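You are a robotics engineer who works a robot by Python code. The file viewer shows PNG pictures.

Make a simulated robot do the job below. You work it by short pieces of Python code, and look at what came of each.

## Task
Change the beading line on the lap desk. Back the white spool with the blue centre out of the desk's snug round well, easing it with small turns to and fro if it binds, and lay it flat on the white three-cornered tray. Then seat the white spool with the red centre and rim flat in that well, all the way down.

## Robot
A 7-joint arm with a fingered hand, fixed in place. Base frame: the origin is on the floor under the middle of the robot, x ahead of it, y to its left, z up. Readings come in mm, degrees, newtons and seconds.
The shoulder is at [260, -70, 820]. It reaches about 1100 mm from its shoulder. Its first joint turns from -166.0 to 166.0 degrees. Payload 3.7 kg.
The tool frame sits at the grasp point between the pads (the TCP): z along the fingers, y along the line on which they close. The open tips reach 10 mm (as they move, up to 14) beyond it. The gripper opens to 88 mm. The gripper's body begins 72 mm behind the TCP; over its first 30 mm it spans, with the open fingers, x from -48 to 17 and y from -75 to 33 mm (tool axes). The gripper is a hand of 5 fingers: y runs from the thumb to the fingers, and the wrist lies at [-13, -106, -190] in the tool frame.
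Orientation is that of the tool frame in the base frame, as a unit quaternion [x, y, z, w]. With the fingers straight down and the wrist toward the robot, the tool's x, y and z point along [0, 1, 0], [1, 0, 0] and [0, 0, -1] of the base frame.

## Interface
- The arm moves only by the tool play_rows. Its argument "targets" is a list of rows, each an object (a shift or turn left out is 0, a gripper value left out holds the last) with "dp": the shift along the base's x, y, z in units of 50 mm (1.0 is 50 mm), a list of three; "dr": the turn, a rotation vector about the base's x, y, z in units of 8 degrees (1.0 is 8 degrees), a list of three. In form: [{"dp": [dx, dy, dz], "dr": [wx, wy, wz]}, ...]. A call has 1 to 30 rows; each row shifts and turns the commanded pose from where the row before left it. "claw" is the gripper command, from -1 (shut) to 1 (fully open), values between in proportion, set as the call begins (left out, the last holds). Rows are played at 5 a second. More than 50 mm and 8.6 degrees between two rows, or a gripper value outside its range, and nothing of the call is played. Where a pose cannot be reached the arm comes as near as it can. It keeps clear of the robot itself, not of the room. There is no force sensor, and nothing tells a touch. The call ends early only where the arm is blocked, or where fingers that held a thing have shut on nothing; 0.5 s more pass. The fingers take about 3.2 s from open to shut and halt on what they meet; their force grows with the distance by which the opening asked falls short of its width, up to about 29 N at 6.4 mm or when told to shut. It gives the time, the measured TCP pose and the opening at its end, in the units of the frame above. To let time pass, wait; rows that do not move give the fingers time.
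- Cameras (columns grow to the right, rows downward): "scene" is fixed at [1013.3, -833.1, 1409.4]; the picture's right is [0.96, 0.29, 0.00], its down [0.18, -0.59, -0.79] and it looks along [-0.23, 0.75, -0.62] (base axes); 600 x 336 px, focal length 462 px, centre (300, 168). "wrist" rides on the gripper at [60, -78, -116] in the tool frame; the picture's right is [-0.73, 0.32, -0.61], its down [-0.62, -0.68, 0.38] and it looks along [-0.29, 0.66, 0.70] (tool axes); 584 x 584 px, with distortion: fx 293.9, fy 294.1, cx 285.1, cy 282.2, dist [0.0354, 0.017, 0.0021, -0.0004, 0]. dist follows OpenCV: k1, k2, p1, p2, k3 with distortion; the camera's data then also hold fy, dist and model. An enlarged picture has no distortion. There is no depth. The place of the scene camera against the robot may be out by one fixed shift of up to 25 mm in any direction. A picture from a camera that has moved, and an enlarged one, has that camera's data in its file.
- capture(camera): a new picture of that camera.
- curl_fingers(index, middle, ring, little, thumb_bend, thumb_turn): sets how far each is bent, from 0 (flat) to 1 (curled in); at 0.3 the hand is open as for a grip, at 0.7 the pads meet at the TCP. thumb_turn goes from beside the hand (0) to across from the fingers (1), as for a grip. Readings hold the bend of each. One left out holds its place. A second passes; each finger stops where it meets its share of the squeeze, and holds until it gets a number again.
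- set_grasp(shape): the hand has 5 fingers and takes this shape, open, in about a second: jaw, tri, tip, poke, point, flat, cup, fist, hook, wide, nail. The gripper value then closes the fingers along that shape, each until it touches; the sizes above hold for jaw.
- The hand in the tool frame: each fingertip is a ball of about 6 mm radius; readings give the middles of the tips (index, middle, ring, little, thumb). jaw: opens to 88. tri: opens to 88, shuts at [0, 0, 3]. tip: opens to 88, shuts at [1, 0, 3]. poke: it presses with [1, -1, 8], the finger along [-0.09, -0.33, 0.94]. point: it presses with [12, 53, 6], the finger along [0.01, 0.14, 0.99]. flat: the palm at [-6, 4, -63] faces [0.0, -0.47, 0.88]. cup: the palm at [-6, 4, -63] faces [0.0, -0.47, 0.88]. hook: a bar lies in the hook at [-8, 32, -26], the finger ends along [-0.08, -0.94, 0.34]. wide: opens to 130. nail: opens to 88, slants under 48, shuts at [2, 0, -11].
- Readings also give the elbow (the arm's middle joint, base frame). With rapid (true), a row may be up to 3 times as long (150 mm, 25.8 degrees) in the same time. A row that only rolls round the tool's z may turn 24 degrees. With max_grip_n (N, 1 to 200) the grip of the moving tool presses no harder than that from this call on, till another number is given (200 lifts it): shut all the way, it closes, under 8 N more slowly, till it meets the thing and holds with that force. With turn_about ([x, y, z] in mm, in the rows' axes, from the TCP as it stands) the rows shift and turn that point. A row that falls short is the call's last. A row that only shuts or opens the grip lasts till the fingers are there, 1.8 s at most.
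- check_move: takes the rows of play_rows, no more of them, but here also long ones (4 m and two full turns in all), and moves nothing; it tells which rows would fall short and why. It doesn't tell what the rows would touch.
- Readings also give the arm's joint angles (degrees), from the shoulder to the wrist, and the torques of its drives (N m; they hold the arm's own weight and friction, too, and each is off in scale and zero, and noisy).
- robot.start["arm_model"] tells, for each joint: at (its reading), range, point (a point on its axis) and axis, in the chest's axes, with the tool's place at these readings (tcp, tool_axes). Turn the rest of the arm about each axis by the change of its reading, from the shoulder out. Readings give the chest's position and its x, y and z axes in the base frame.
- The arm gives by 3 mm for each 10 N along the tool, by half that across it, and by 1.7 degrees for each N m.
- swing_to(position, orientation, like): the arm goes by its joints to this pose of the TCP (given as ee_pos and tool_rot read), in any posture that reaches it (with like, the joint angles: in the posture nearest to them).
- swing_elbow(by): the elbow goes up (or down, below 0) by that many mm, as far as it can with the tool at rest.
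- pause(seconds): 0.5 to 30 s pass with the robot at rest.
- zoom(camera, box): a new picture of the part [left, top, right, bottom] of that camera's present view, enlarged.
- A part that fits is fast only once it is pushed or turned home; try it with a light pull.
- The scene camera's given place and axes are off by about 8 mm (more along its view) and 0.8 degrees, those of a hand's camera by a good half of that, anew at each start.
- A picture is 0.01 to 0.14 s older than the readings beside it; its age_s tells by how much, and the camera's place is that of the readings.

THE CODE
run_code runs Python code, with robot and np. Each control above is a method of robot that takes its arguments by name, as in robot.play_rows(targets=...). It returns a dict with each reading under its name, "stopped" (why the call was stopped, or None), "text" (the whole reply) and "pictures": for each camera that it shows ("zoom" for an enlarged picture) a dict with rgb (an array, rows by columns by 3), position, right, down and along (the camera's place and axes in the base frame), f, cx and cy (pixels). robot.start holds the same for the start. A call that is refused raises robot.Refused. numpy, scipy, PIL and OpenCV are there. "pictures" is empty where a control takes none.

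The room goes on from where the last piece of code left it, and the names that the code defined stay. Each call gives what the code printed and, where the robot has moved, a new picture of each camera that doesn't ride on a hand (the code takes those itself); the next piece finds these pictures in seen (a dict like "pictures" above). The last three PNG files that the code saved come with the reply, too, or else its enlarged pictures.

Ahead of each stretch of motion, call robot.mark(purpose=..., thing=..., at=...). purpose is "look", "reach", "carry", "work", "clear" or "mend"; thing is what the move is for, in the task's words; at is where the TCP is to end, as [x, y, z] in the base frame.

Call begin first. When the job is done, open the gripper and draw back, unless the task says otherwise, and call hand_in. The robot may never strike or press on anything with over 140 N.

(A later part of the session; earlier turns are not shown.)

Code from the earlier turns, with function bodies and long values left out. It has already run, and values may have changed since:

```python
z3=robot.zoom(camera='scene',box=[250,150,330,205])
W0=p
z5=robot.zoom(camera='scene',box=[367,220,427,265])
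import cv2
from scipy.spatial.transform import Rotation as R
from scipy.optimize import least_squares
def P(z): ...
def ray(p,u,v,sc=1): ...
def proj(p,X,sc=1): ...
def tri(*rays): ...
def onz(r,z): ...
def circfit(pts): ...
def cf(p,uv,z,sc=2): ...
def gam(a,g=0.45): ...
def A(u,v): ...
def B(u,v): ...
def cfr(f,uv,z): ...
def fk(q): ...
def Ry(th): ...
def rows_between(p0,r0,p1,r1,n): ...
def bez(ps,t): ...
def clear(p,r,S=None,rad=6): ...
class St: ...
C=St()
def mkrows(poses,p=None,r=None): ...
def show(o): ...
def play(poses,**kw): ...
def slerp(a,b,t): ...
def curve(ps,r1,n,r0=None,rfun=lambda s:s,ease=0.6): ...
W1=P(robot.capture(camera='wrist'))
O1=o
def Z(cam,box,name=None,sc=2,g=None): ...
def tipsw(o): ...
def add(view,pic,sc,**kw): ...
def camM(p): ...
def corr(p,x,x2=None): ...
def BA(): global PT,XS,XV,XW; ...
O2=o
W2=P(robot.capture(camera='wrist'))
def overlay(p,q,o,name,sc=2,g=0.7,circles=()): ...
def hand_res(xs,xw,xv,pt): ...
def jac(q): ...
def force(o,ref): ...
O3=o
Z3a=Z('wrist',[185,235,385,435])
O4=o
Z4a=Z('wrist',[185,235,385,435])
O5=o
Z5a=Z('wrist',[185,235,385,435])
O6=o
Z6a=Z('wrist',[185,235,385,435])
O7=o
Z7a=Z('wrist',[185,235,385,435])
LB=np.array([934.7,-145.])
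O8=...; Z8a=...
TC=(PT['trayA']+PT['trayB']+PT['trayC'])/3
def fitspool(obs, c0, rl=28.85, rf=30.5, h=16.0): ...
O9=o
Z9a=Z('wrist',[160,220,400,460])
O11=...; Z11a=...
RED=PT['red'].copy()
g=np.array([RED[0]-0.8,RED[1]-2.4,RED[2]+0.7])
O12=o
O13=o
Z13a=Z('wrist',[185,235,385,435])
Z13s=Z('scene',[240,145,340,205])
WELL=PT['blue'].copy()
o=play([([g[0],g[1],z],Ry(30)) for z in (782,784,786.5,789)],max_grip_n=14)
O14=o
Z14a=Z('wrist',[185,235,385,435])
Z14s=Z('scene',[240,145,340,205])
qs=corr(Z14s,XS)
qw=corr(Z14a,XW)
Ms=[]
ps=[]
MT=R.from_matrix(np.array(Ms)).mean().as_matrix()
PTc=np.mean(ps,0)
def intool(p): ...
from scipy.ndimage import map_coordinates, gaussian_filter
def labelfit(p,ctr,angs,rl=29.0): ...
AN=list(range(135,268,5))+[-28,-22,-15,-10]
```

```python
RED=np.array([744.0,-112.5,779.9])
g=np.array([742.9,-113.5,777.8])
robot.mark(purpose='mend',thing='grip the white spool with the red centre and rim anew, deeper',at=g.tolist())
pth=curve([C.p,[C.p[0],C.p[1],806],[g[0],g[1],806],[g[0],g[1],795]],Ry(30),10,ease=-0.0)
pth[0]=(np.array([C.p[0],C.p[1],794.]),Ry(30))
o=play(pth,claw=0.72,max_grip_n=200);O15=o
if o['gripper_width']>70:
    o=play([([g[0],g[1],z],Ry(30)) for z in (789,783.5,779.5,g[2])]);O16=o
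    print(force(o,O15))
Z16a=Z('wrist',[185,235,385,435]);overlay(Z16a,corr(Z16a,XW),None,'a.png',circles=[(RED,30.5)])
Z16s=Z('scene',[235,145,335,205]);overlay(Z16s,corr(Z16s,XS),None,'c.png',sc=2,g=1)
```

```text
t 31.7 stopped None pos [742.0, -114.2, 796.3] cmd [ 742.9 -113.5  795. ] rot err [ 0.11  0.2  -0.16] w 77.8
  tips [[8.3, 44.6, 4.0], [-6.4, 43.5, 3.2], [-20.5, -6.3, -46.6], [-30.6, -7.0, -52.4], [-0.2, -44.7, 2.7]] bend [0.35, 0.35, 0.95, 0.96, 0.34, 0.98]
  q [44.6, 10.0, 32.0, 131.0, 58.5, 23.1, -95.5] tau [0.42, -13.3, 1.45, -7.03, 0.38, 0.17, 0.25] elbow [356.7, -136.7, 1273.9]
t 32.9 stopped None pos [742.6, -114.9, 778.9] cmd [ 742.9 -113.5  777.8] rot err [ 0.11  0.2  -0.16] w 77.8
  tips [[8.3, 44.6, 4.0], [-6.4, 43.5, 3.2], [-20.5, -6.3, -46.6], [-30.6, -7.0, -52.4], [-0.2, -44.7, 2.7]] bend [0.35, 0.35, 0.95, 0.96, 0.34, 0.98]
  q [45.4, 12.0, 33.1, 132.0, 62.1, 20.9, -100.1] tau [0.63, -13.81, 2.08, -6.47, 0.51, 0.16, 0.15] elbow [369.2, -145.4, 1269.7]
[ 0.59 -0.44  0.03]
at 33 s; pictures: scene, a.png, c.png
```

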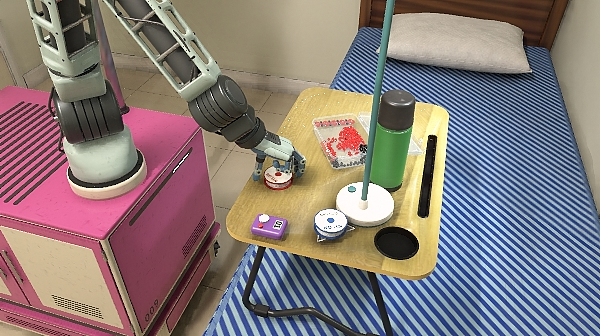

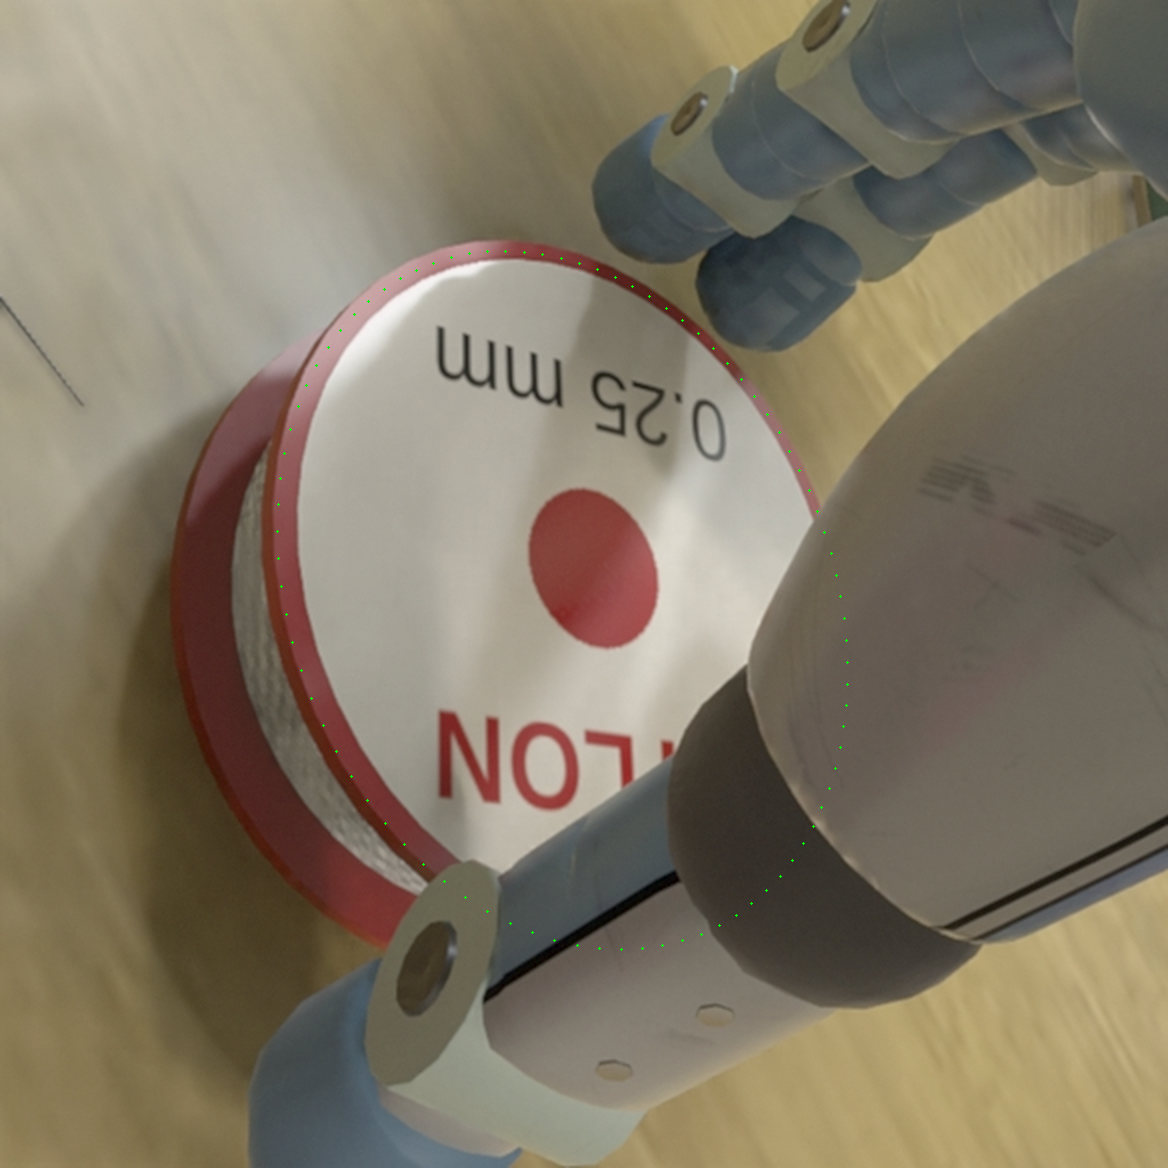

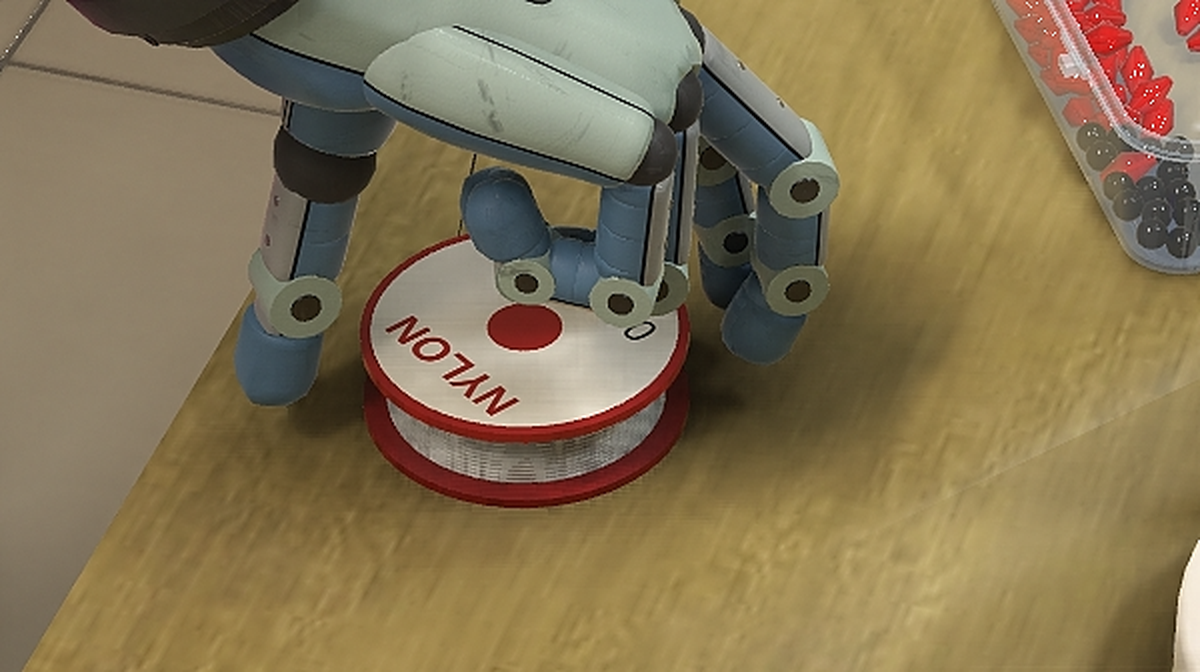

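```python
def labelr(p,q,ctr,z,angs,sc=1):
    a=gaussian_filter(p['rgb'].astype(float).min(2),0.5);c=(np.array(ctr)+.5)/sc-.5;X0=onz(ray(q,*c),z);pts=[]
    for an in angs:
        rs=np.arange(27.2,30.6,.02);X=X0+rs[:,None]*np.array([np.cos(np.radians(an)),np.sin(np.radians(an)),0]);uv=proj(q,X)
        v=map_coordinates(a,[uv[:,1],uv[:,0]],order=3);pts.append(X[np.gradient(v).argmin()])
    return circfit(pts)
print('blue',labelr(P(z5),corr(P(z5),XS),(600,299),769,range(0,360,5),2))
print('red',labelr(P(z3),corr(P(z3),XS),(281,145),779.9,range(0,360,5),1))
for rl in (29.0,29.3,29.5): print(rl,'now',labelfit(Z16a,(594,568),AN,rl),'failed',labelfit(Z13a,(564,566),AN,rl))
```

```text
blue (array([1007.67, -217.26]), np.float64(28.88786909104509), np.float64(0.06275927216438872))
red (array([ 760.98, -105.14]), np.float64(29.036882738749057), np.float64(0.10345779004523005))
29.0 now (array([ 0.57,  2.79, -0.06]), np.float64(0.026912116781755202)) failed (array([2.79, 0.94, 0.03]), np.float64(0.06502409299796952))
29.3 now (array([-0.04,  3.64,  1.11]), np.float64(0.027264374377974576)) failed (array([2.21, 1.77, 1.19]), np.float64(0.0658541639858754))
29.5 now (array([-0.44,  4.21,  1.88]), np.float64(0.027499657052207027)) failed (array([1.82, 2.33, 1.97]), np.float64(0.06640754200905619))
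at 33 s; pictures: none, as the robot has not moved
```

```python
for n,oo,p in (('O4',O4,Z4a),('O5',O5,Z5a),('O6',O6,Z6a),('O11',O11,Z11a),('O12',O12,None),('O13',O13,Z13a),('O14',O14,Z14a),('O15',O15,None),('O16',O16,Z16a)):
    cp=None if p is None else p['position']-camM(p)@MT.T@PTc
    print(n,oo['ee_pos'],fk(oo['joint angles'])[1],cp)
def edgepts(p,ctr,angs,lo,hi,sign):
    q=intool(p);a=gaussian_filter(p['rgb'].astype(float).min(2),0.7);c=(np.array(ctr)+.5)/2-.5;pts=[]
    for an in angs:
        d=np.array([np.cos(np.radians(an)),np.sin(np.radians(an))]);rs=np.arange(15,215,.25)
        v=map_coordinates(a,[c[1]+rs*d[1],c[0]+rs*d[0]],order=3);g_=np.gradient(v)*sign
        X=np.array([onz(ray(q,*(c+r*d)),2.) for r in rs[::8]]);rad=np.interp(rs,rs[::8],np.linalg.norm(X-onz(ray(q,*c),2.),axis=1))
        g_[(rad<lo)|(rad>hi)]=0;pts.append(c+rs[g_.argmin()]*d)
    return pts
def fullfit(p,ctr,rl=28.95,rd=None):
    q=intool(p);A_=[ray(q,*u) for u in edgepts(p,ctr,AN,27,30,1)];B_=[ray(q,*u) for u in edgepts(p,ctr,range(0,360,10),5.5,8.5,-1)]
    def res(x):
        n=R.from_rotvec([x[3],x[4],0]).apply([0,0,1.]);c=x[:3]
        f=lambda o,d:np.linalg.norm(o+d*((c-o)@n)/(d@n)-c)
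        return [f(*r)-rl for r in A_]+[f(*r)-(x[5] if rd is None else rd) for r in B_]
    s=least_squares(res,[0,0,2.,0,0,7],loss='soft_l1',f_scale=.05);return s.x[:3],np.degrees(s.x[3:5]),round(s.x[5],3),round(np.median(abs(s.fun)),3)
for n,p,c in (('blue before',Z5a,(580,595)),('blue shut',Z6a,(590,575)),('blue lifted',Z7a,(588.5,577.5)),('red shut',Z13a,(564,566)),('red now',Z16a,(594,568))):
    print(n,fullfit(p,c))
```

```text
O4 [1007.8, -218.5, 770.8] [1007.07 -218.79  773.09] [1008.91 -217.65  771.32]
O5 [1008.7, -217.3, 770.0] [1006.7  -218.32  770.87] [1008.72 -217.74  769.24]
O6 [1008.9, -217.3, 769.8] [1006.81 -218.45  770.33] [1008.79 -217.72  769.12]
O11 [763.1, -106.9, 801.4] [ 760.88 -107.39  800.66] [ 762.59 -105.66  801.22]
O12 [760.3, -109.5, 781.9] [ 759.53 -110.39  781.29] None
O13 [761.0, -108.3, 783.4] [ 760.78 -109.54  783.8 ] [ 761.34 -108.78  783.51]
O14 [761.4, -107.0, 788.3] [ 760.28 -109.54  789.85] [ 761.29 -108.35  788.65]
O15 [742.0, -114.2, 796.3] [ 742.14 -115.16  796.35] None
O16 [742.6, -114.9, 778.9] [ 741.25 -115.92  779.53] [ 742.1  -113.91  780.15]
blue before (array([0.36, 0.41, 0.96]), array([0.01, 0.13]), np.float64(7.022), np.float64(0.016))
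blue shut (array([0.35, 2.46, 0.64]), array([-280.53,  225.8 ]), np.float64(7.024), np.float64(0.019))
blue lifted (array([0.35, 2.24, 0.73]), array([-354.73,   63.21]), np.float64(7.025), np.float64(0.018))
red shut (array([2.16, 2.69, 2.3 ]), array([-1.95, -0.03]), np.float64(7.038), np.float64(0.019))
red now (array([ 0.67,  2.69, -0.24]), array([-171.54,  -54.79]), np.float64(7.038), np.float64(0.017))
at 33 s; pictures: none, as the robot has not moved
```

```python
g=np.array([743.3,-113.0,776.2])
o=play([(g,Ry(30)),(g,Ry(30))],claw=-1,max_grip_n=18);O17=o
f=force(o,O16);print(f)
Z17a=Z('wrist',[185,235,385,435]);overlay(Z17a,corr(Z17a,XW),None,'b.png')
if f[2]<5 and 40<o['gripper_width']<62 and not o['stopped']:
    robot.mark(purpose='carry',thing='white spool with the red centre and rim to the well',at=[float(WELL[0]),float(WELL[1]),769])
    o=play([([g[0],g[1],z],Ry(30)) for z in (778,781,785)]);O18=o
Z18a=Z('wrist',[185,235,385,435]);overlay(Z18a,corr(Z18a,XW),None,'a.png')
Z18s=Z('scene',[235,145,335,205]);overlay(Z18s,corr(Z18s,XS),None,'c.png',sc=2,g=1)
```

```text
t 33.8 stopped None pos [743.6, -113.4, 778.5] cmd [ 743.3 -113.   776.2] rot err [ 0.11  0.2  -0.16] w 65.0
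  tips [[7.7, 35.5, 4.1], [-7.0, 33.9, 3.2], [-20.5, -6.3, -46.6], [-30.6, -7.0, -52.4], [0.0, -38.9, 2.8]] bend [0.42, 0.45, 0.95, 0.96, 0.38, 0.98]
  q [45.3, 12.2, 33.2, 132.0, 62.3, 20.7, -100.3] tau [0.57, -14.27, 1.82, -6.63, 0.43, 0.17, 0.22] elbow [371.8, -148.5, 1269.1]
[ 0.77  0.44 -1.22]
at 34 s; pictures: scene, b.png, a.png, c.png
```

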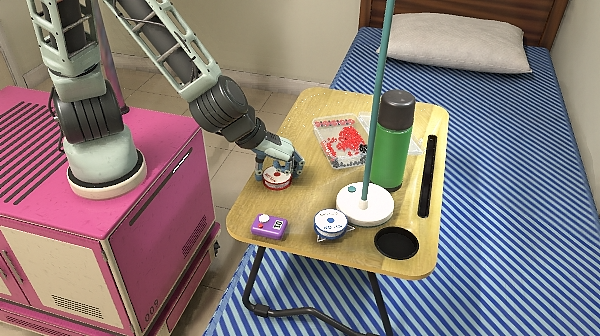

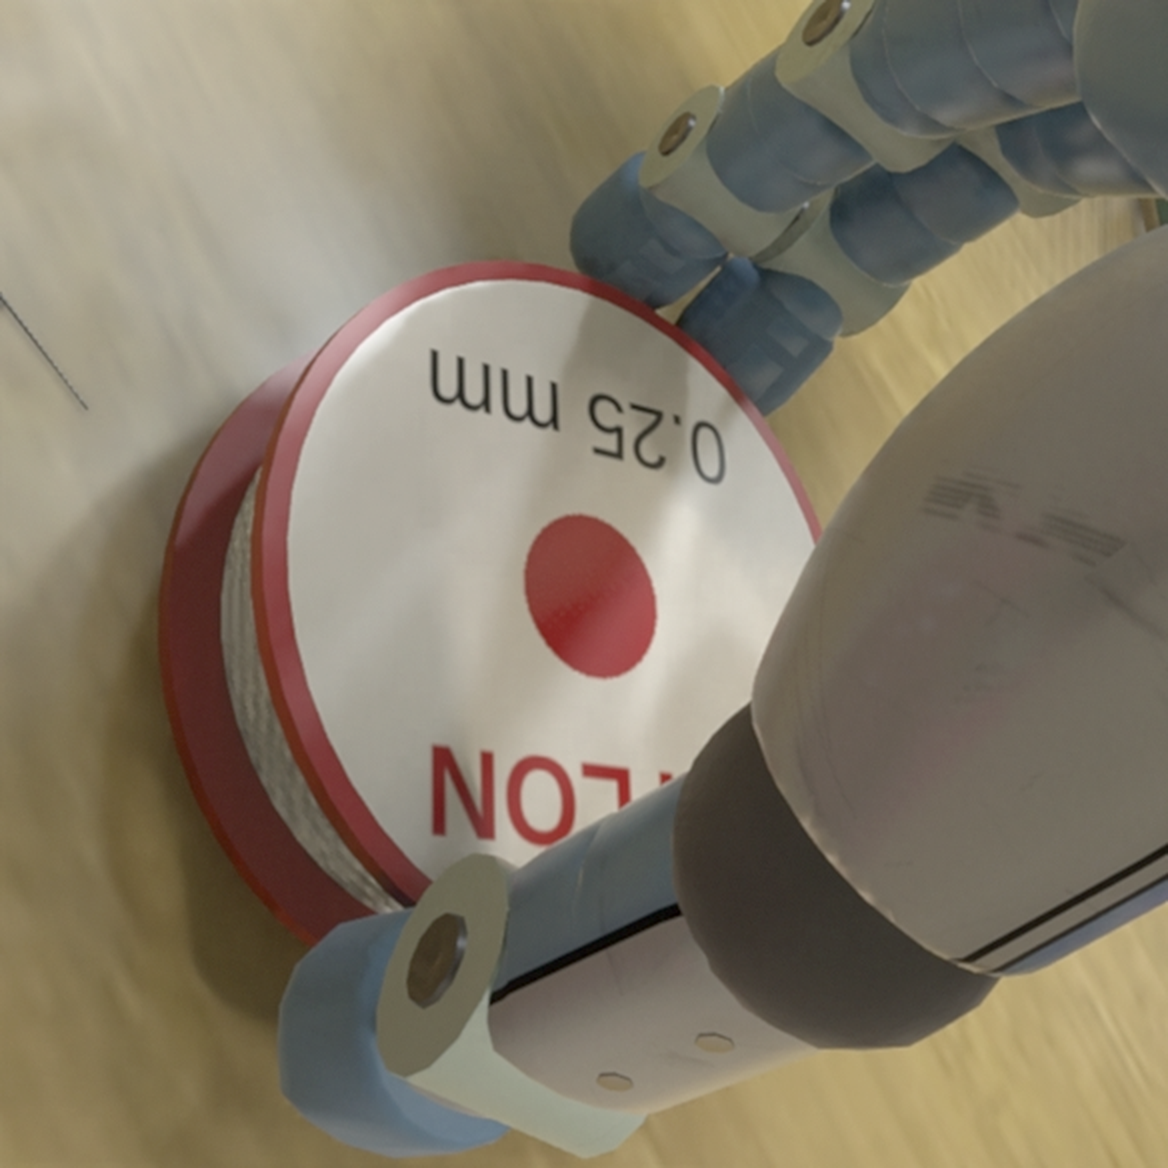

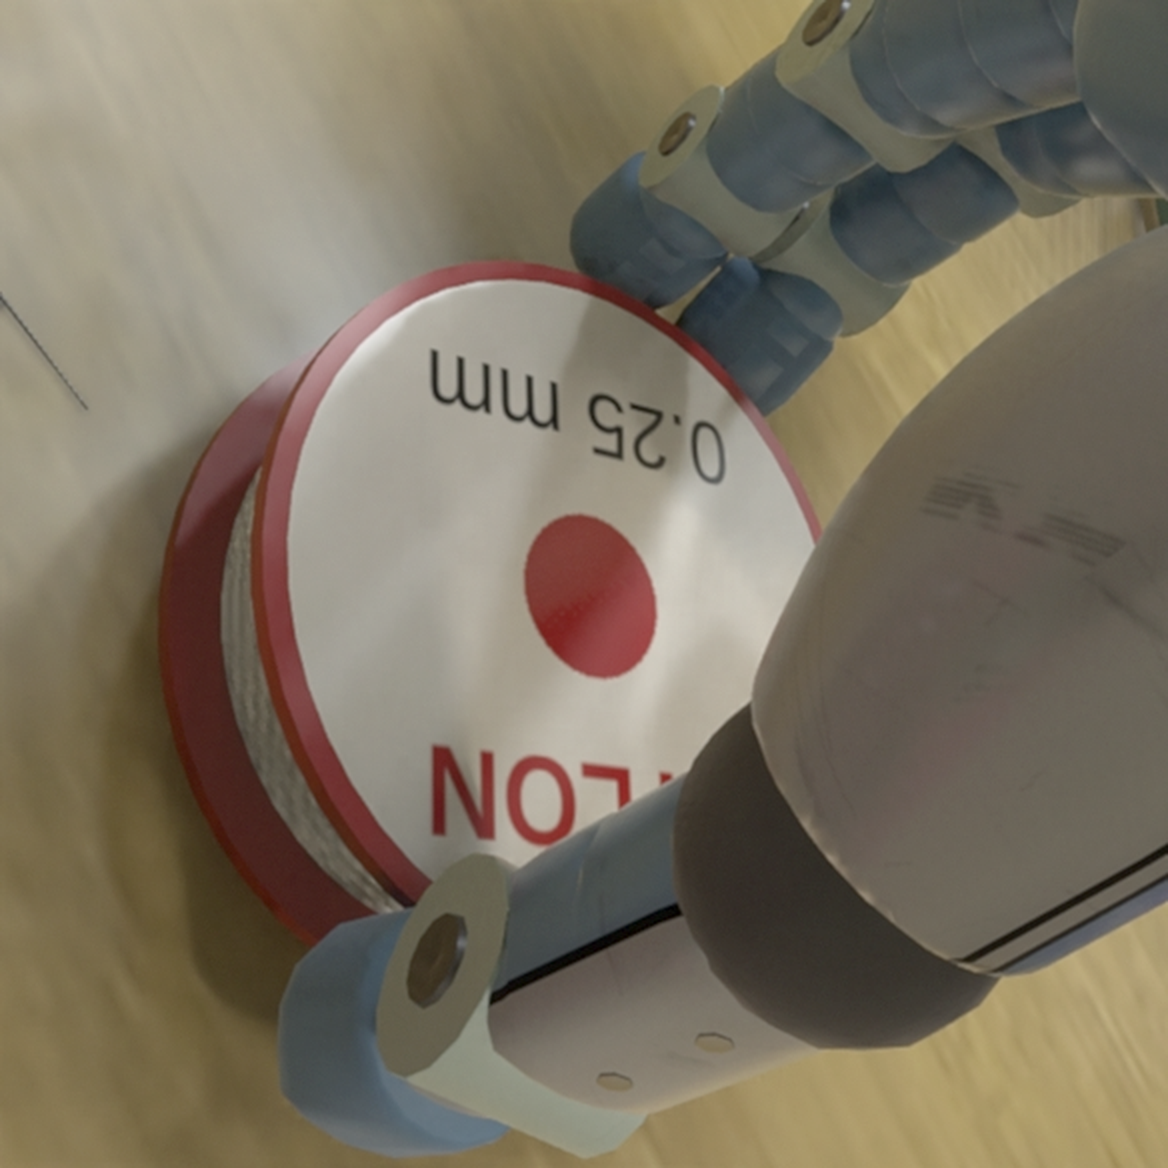

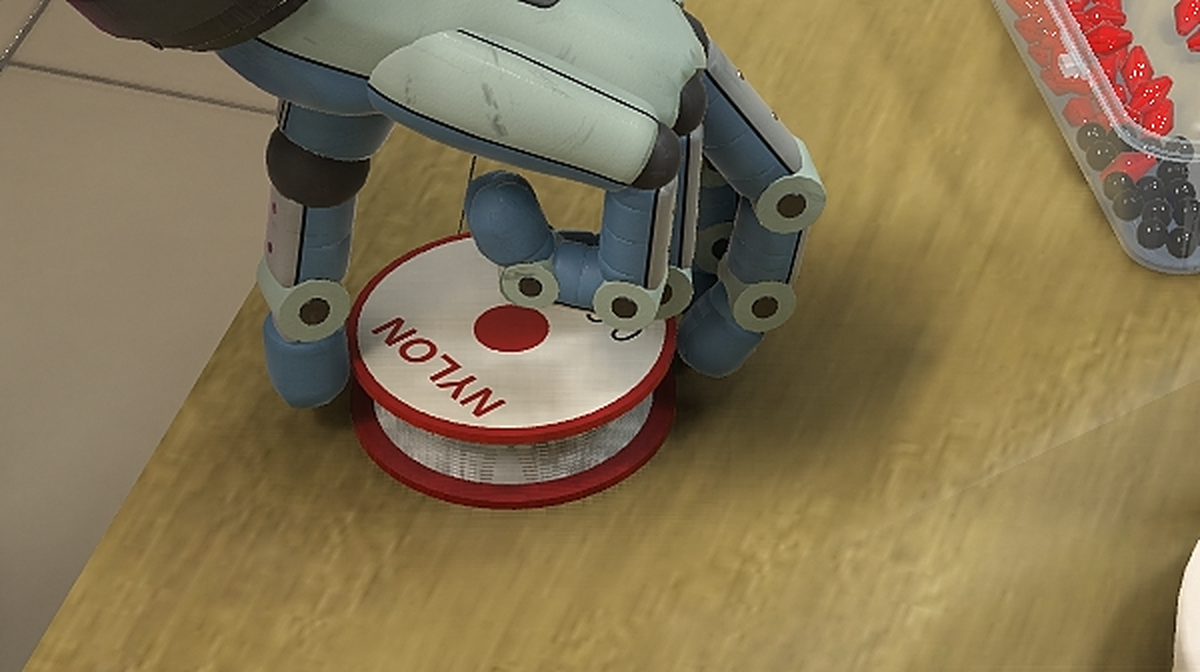

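```python
o=play([(g,Ry(30))]);O17=o
f=force(o,O16);print(f)
Z17a=Z('wrist',[185,235,385,435]);overlay(Z17a,corr(Z17a,XW),None,'b.png')
if f[2]<6 and 40<o['gripper_width']<62 and not o['stopped']:
    robot.mark(purpose='carry',thing='white spool with the red centre and rim to the well',at=[float(WELL[0]),float(WELL[1]),769])
    o=play([([g[0],g[1],z],Ry(30)) for z in (778,781,785)]);O18=o
    Z18a=Z('wrist',[185,235,385,435]);overlay(Z18a,corr(Z18a,XW),None,'a.png')
Z18s=Z('scene',[235,145,335,205]);overlay(Z18s,corr(Z18s,XS),None,'c.png',sc=2,g=1)
```

```text
t 34.5 stopped None pos [743.6, -113.5, 778.6] cmd [ 743.3 -113.   776.2] rot err [ 0.11  0.2  -0.16] w 62.4
  tips [[7.8, 29.8, 3.6], [-7.4, 33.4, 3.8], [-20.5, -6.3, -46.6], [-30.6, -7.0, -52.4], [0.4, -41.2, 2.9]] bend [0.48, 0.45, 0.95, 0.96, 0.37, 0.98]
  q [45.3, 12.2, 33.2, 132.0, 62.3, 20.7, -100.3] tau [0.13, -13.79, 1.55, -6.62, 0.34, 0.11, 0.26] elbow [371.8, -148.5, 1269.1]
[ 0.11  0.46 -0.09]
at 34 s; pictures: scene, b.png, c.png
```

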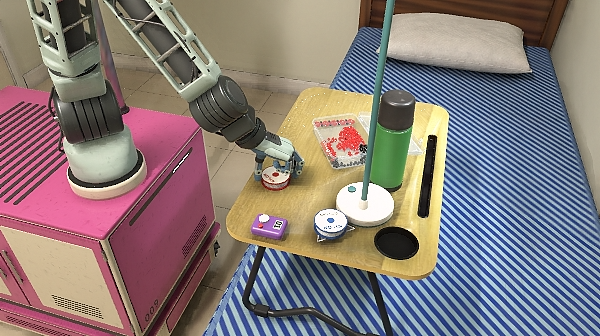

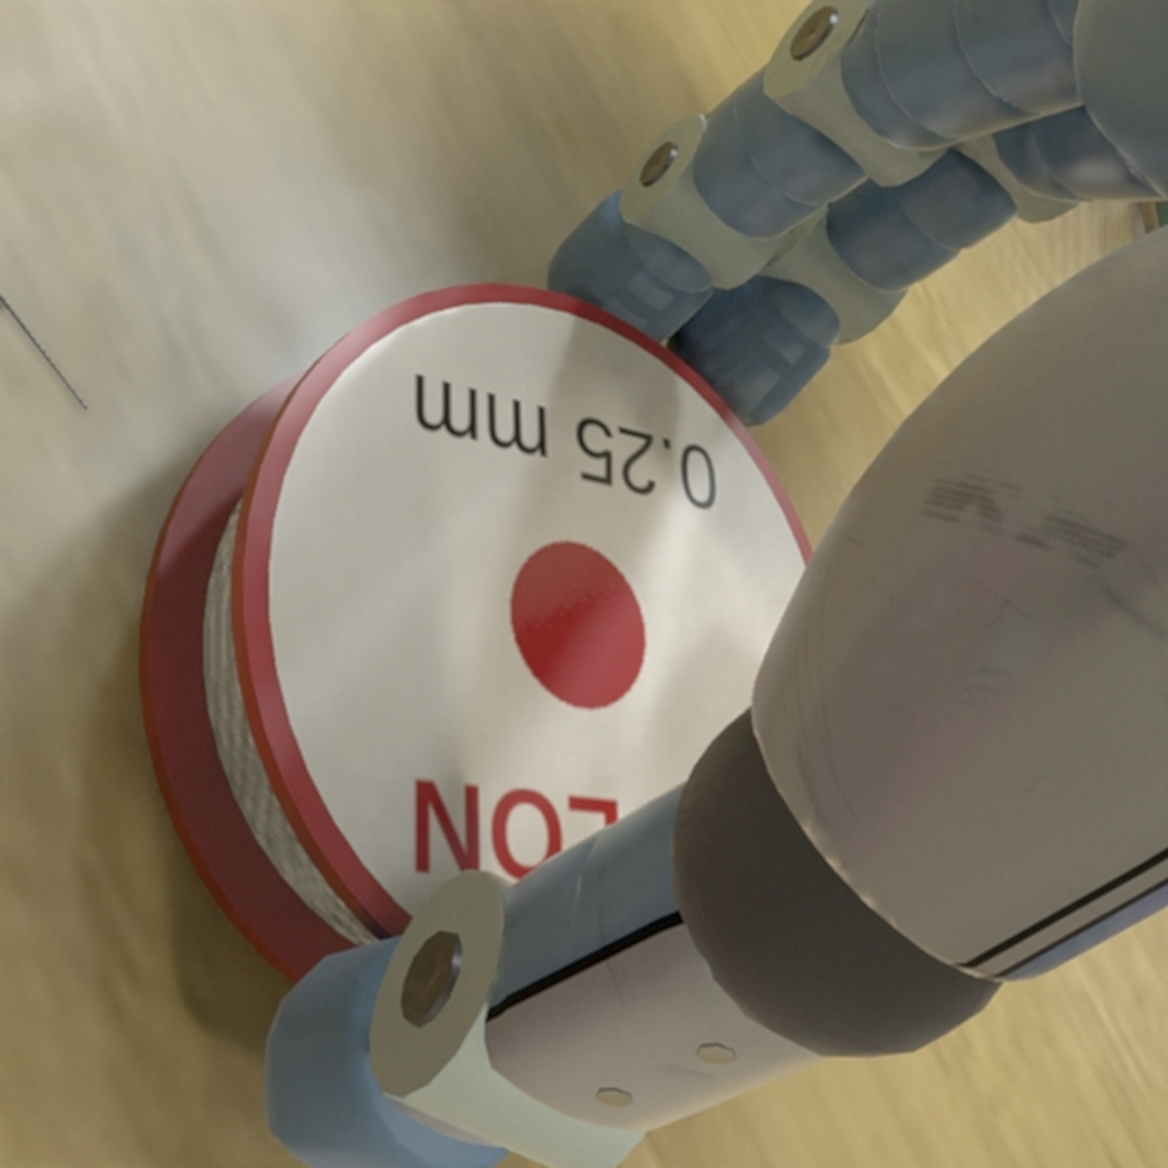

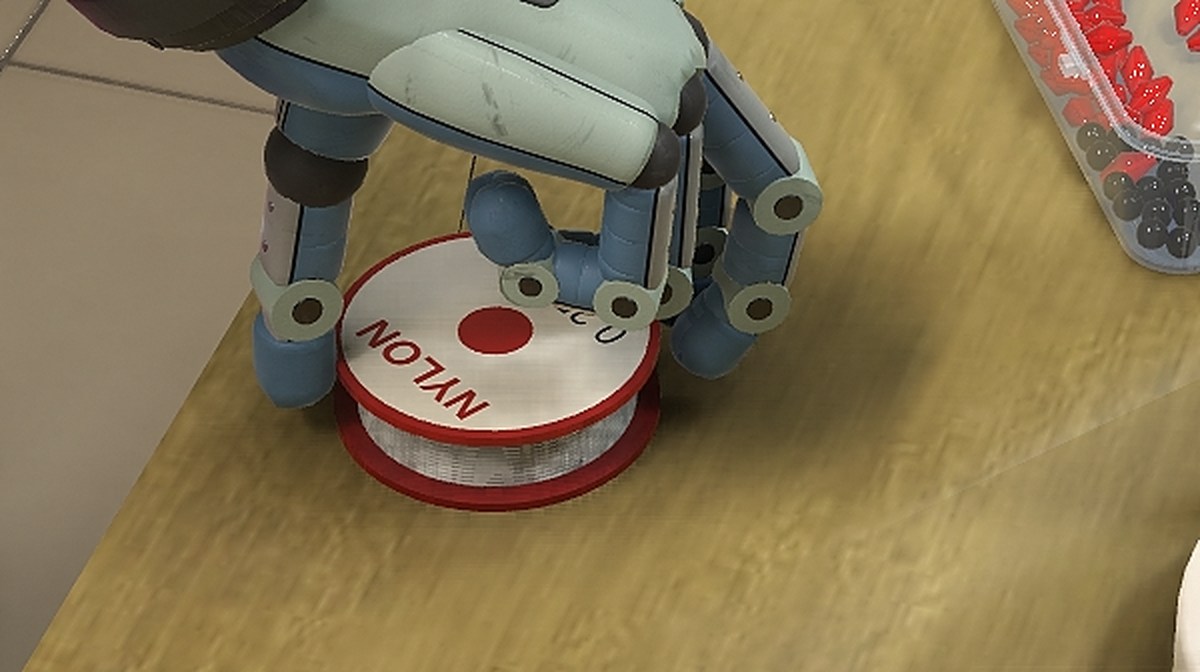

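```python
o=play([(g,Ry(30))],claw=-1,max_grip_n=200);O17=o
f=force(o,O16);print(f)
Z17a=Z('wrist',[185,235,385,435]);overlay(Z17a,corr(Z17a,XW),None,'b.png')
Z18s=Z('scene',[235,145,335,205]);overlay(Z18s,corr(Z18s,XS),None,'c.png',sc=2,g=1)
```

```text
t 35.2 stopped None pos [743.6, -113.5, 778.5] cmd [ 743.3 -113.   776.2] rot err [ 0.11  0.2  -0.16] w 58.0
  tips [[8.3, 29.8, 2.9], [-7.9, 30.6, 3.1], [-21.6, -5.9, -50.0], [-31.0, -6.7, -55.8], [0.3, -36.4, 2.8]] bend [0.49, 0.49, 0.98, 0.99, 0.4, 0.99]
  q [45.3, 12.2, 33.2, 132.0, 62.3, 20.7, -100.3] tau [0.61, -13.96, 1.79, -6.55, 0.55, 0.17, 0.15] elbow [371.8, -148.5, 1269.1]
[ 0.31  0.27 -0.53]
at 35 s; pictures: scene, b.png, c.png
```

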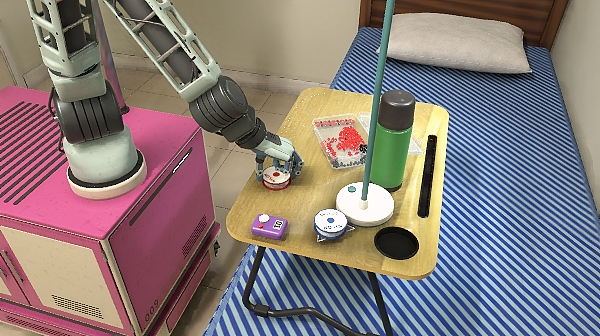

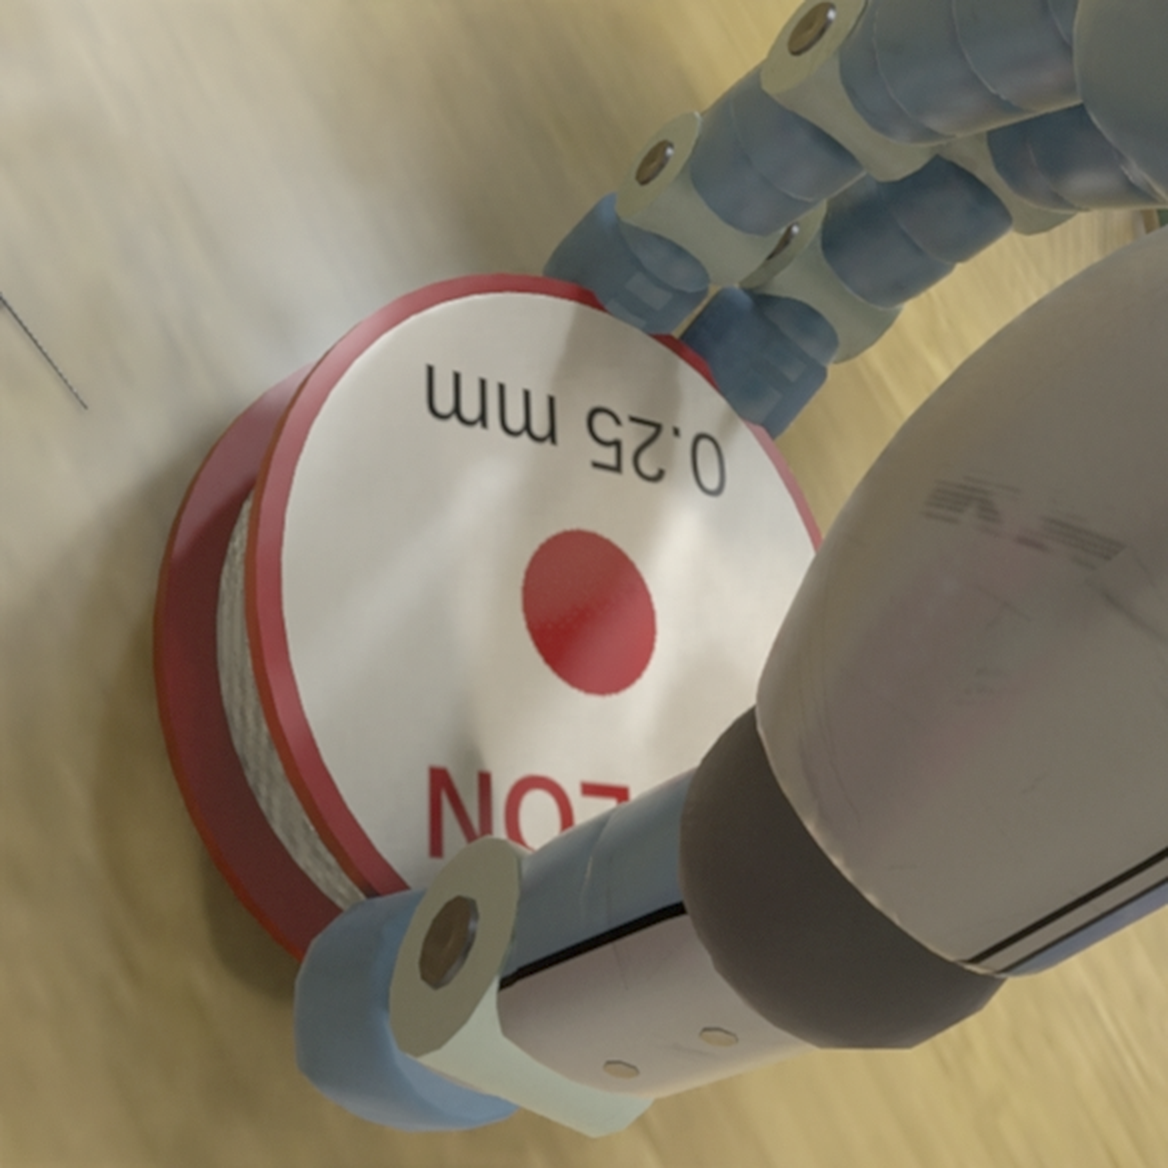

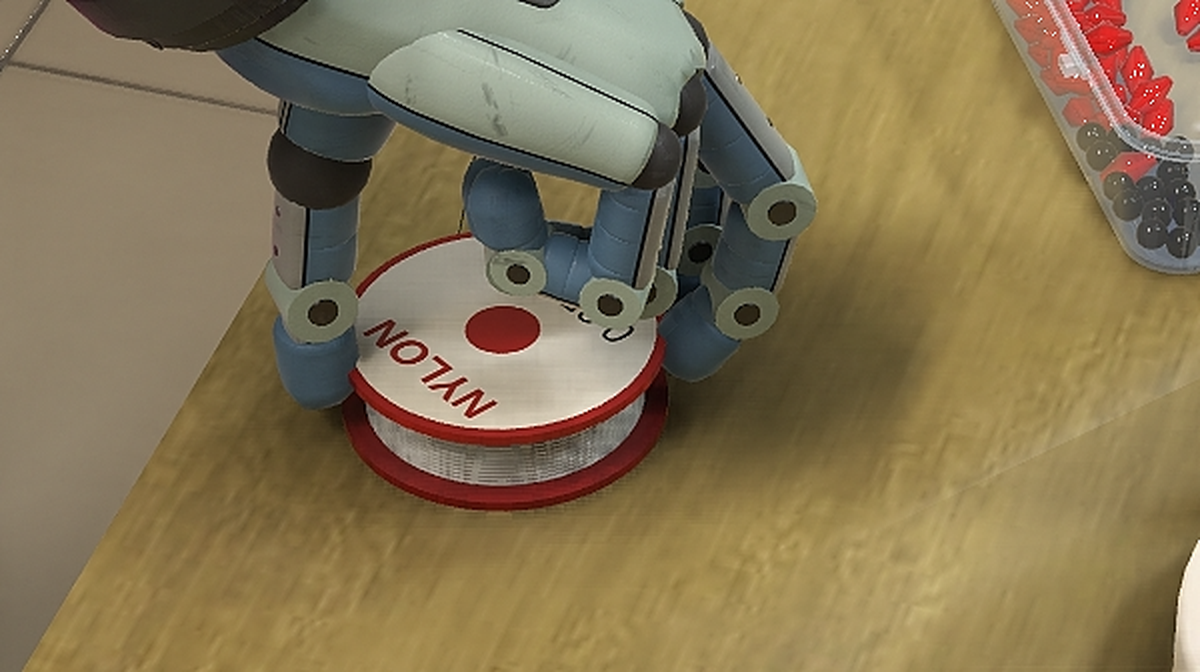

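```python
robot.mark(purpose='carry',thing='white spool with the red centre and rim to the well',at=[float(WELL[0]),float(WELL[1]),769])
o=play([([g[0],g[1],z],Ry(30)) for z in (778,781,785)]);O18=o
Z18a=Z('wrist',[185,235,385,435]);overlay(Z18a,corr(Z18a,XW),None,'a.png')
Z18s=Z('scene',[235,145,335,205]);overlay(Z18s,corr(Z18s,XS),None,'c.png',sc=2,g=1)
def dot(p,near):
    a=p['rgb'].astype(float);m=((a[...,0]>1.5*a[...,1])&(a[...,0]>1.5*a[...,2])).astype(np.uint8)
    n,l,st,ce=cv2.connectedComponentsWithStats(m);i=l[int(near[1]/2),int(near[0]/2)];return (ce[i]+.5)*2-.5
for p in (Z17a,Z18a):
    c=dot(p,(590,612));print(c,fullfit(p,c),labelfit(p,c,AN,28.95))
```

```text
t 36.3 stopped None pos [743.5, -114.2, 786.5] cmd [ 743.3 -113.   785. ] rot err [ 0.11  0.2  -0.1 ] w 57.9
  tips [[8.3, 29.8, 2.9], [-7.9, 30.6, 3.1], [-21.2, -5.1, -54.1], [-31.6, -4.7, -59.3], [0.3, -36.4, 2.8]] bend [0.49, 0.49, 1.0, 1.0, 0.41, 0.99]
  q [44.8, 11.2, 32.5, 131.5, 60.4, 21.7, -97.9] tau [0.78, -13.33, 1.66, -6.76, 0.55, 0.1, 0.17] elbow [367.4, -140.1, 1271.0]
[588.53 612.2 ] (array([ 0.31, -2.3 , -1.78]), array([ 0.02, -0.33]), np.float64(7.059), np.float64(0.032)) (array([ 0.28, -2.28, -1.55]), np.float64(0.026346022728532148))
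[589.17 615.05] (array([ 0.11, -2.43, -1.7 ]), array([0.16, 0.16]), np.float64(7.055), np.float64(0.032)) (array([-0.02, -2.18, -1.28]), np.float64(0.030925586485157197))
at 36 s; pictures: scene, a.png, c.png
```

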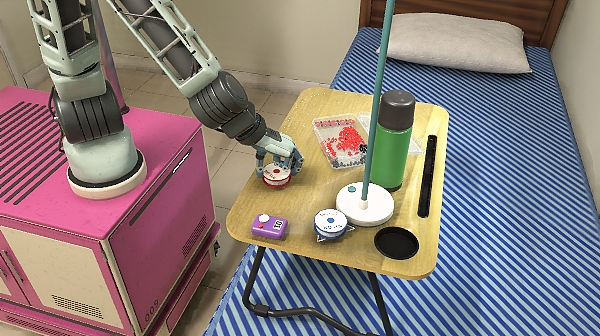

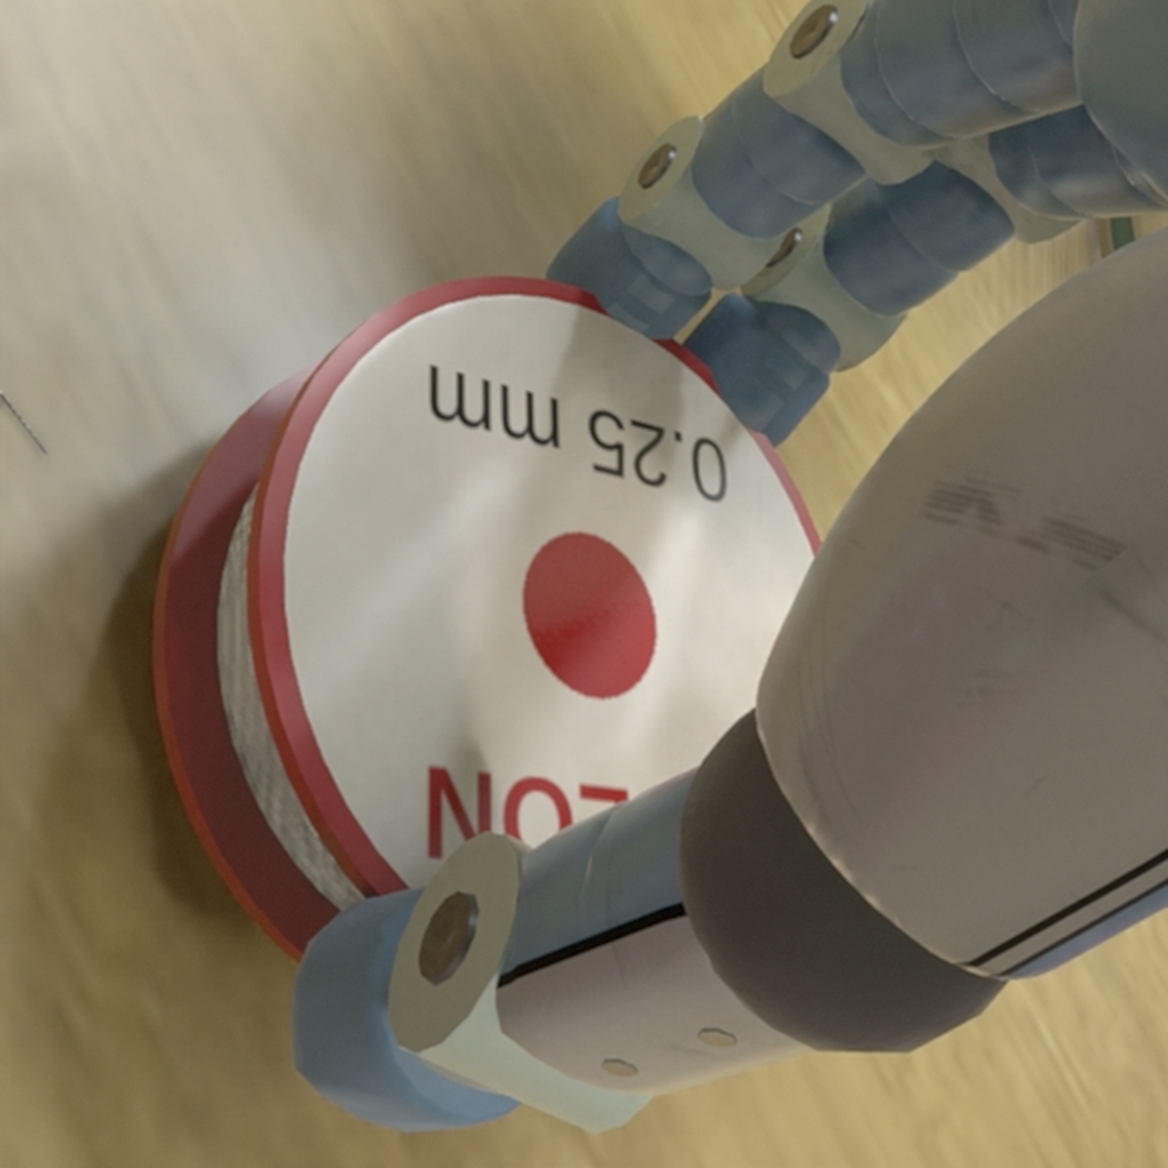

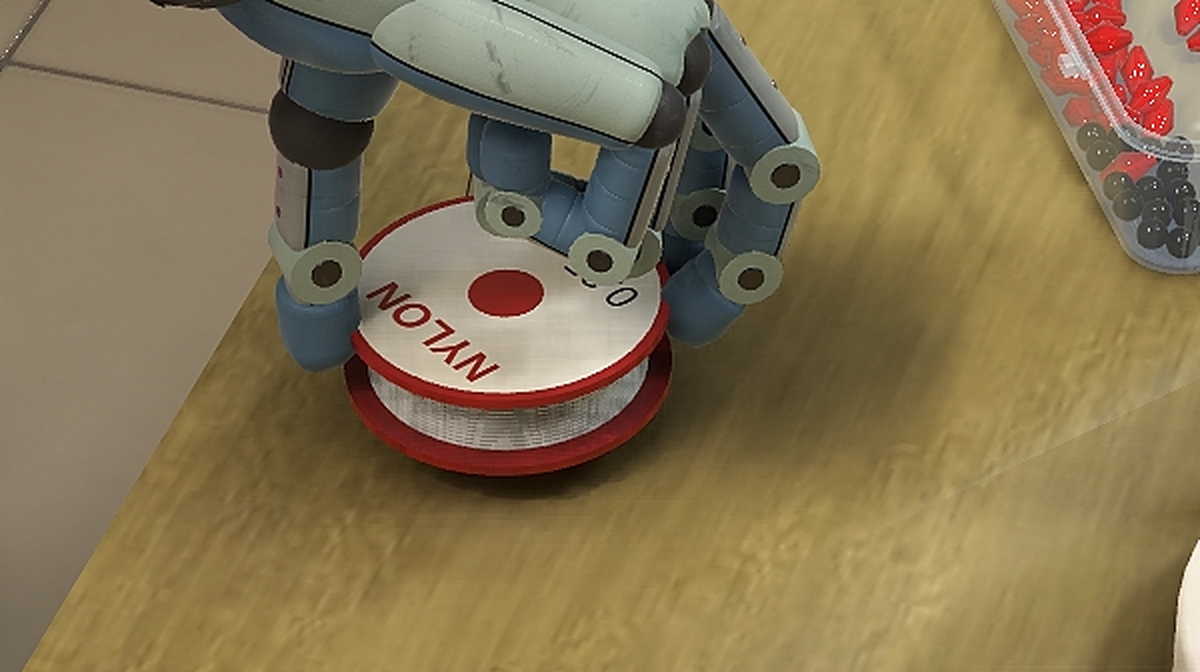

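```python
off=Ry(60).apply([0.1,-2.4,-1.7]);tgt=WELL-off;print(tgt)
end=np.array([tgt[0],tgt[1],788.])
car=curve([C.p,[743,-115,870],[800,-250,860],[940,-330,850],[1008,-240,860],[end[0],end[1],820],end],Ry(60),19,ease=0.5)
for p,r in car: print(p,clear(p,r),'blue dist',round(np.linalg.norm(p[:2]-TC[:2])-61),'lamp',round(np.linalg.norm(p[:2]-LB)-86))
c=robot.check_move(targets=mkrows(car));print(c['text'])
ok=c['text'].startswith('every') and min(clear(p,r).min() for p,r in car)>25 and all(p[2]>825 for p,r in car if np.linalg.norm(p[:2]-TC[:2])<85)
if ok:
    o=play(car);O19=o
    Z19a=Z('wrist',[170,235,385,450]);overlay(Z19a,corr(Z19a,XW),None,'a.png',circles=[(WELL-[0,0,6],36.5)])
    Z19s=Z('scene',[350,205,450,265]);overlay(Z19s,corr(Z19s,XS),None,'c.png',sc=2,g=.8)
```

```text
[1008.82 -215.23  767.26]
[ 743.69 -114.21  795.63] [118.27 261.87 209.91] blue dist 118 lamp 107
[ 745.31 -117.92  806.73] [115.66 259.24 207.42] blue dist 114 lamp 105
[ 749.   -125.19  818.01] [109.91 253.89 202.99] blue dist 107 lamp 101
[ 755.61 -136.58  828.47] [100.32 245.15 196.19] blue dist 95 lamp 93
[ 765.7  -151.67  837.26] [ 87.12 233.04 187.14] blue dist 78 lamp 83
[ 779.55 -169.55  844.09] [ 71.29 218.06 176.43] blue dist 58 lamp 71
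[ 797.29 -189.02  848.99] [ 54.87 200.92 164.89] blue dist 33 lamp 58
[ 818.84 -208.67  852.11] [ 42.2  182.46 153.43] blue dist 7 lamp 46
[ 843.83 -226.89  853.63] [ 34.52 163.55 142.86] blue dist -20 lamp 36
[ 871.53 -241.95  853.71] [ 25.08 144.92 133.58] blue dist -38 lamp 30
[ 900.71 -252.2   852.4 ] [ 14.31 126.98 125.42] blue dist -28 lamp 26
[ 929.56 -256.4   849.64] [ 22.37 109.82 117.7 ] blue dist -6 lamp 26
[ 955.85 -254.3   845.22] [ 39.12  93.46 109.68] blue dist 16 lamp 25
[ 977.38 -247.07  838.9 ] [ 50.82  78.2  101.14] blue dist 34 lamp 25
[ 992.85 -237.21  830.6 ] [57.19 64.85 92.63] blue dist 48 lamp 23
[1002.32 -227.61  820.59] [59.49 54.44 85.24] blue dist 56 lamp 21
[1006.96 -220.42  809.62] [59.49 47.76 80.01] blue dist 61 lamp 18
[1008.58 -216.42  798.63] [58.79 44.75 77.38] blue dist 63 lamp 17
[1008.82 -215.23  788.  ] [58.41 44.66 77.14] blue dist 63 lamp 16
every row is in reach
fingertips at the last pose, as now bent (base frame): [[1016.0, -187.0, 786.0], [1030.0, -194.0, 786.0], [1024.0, -231.0, 843.0], [1033.0, -236.0, 848.0], [990.0, -248.0, 786.0]]
at 36 s; pictures: scene
```

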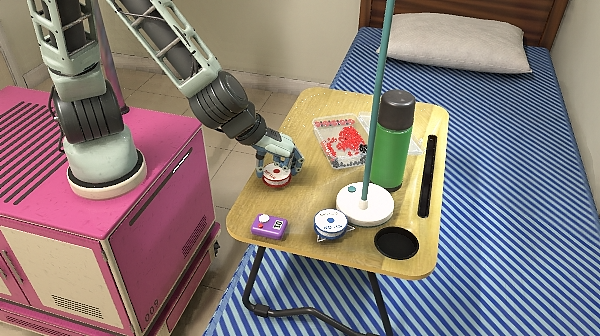

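```python
car=curve([C.p,[743,-115,855],[800,-270,850],[930,-385,840],[1008,-250,850],[end[0],end[1],815],end],Ry(60),19,ease=0.5)
print(np.min([clear(p,r) for p,r in car],0),[round(p[2]) for p,r in car if np.linalg.norm(p[:2]-TC[:2])<85])
c=robot.check_move(targets=mkrows(car));print(c['text'])
ok=c['text'].startswith('every') and min(clear(p,r).min() for p,r in car)>25 and all(p[2]>825 for p,r in car if np.linalg.norm(p[:2]-TC[:2])<85)
if ok:
    o=play(car);O19=o
    Z19a=Z('wrist',[170,235,385,450]);overlay(Z19a,corr(Z19a,XW),None,'a.png',circles=[(WELL-[0,0,6],36.5)])
    Z19s=Z('scene',[350,205,450,265]);overlay(Z19s,corr(Z19s,XS),None,'c.png',sc=2,g=.8)
```

```text
[38.33 44.66 77.14] [842, 843, 844, 842, 840]
every row is in reach
fingertips at the last pose, as now bent (base frame): [[1016.0, -187.0, 786.0], [1030.0, -194.0, 786.0], [1024.0, -231.0, 843.0], [1032.0, -236.0, 848.0], [989.0, -248.0, 786.0]]
t 40.5 stopped None pos [1008.9, -215.0, 788.2] cmd [1008.82 -215.23  788.  ] rot err [ 0.28  0.16 -0.27] w 56.5
  tips [[8.3, 29.8, 2.9], [-7.0, 29.6, 2.9], [-20.8, -2.8, -55.3], [-31.6, -4.7, -59.3], [0.3, -36.4, 2.8]] bend [0.49, 0.49, 1.0, 1.0, 0.42, 0.99]
  q [31.7, 46.2, 22.7, 71.6, 23.6, 57.6, -88.1] tau [0.56, -32.21, 4.33, -8.39, 0.89, 0.12, 0.15] elbow [576.8, -248.4, 1114.4]
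at 41 s; pictures: scene, a.png, c.png
```

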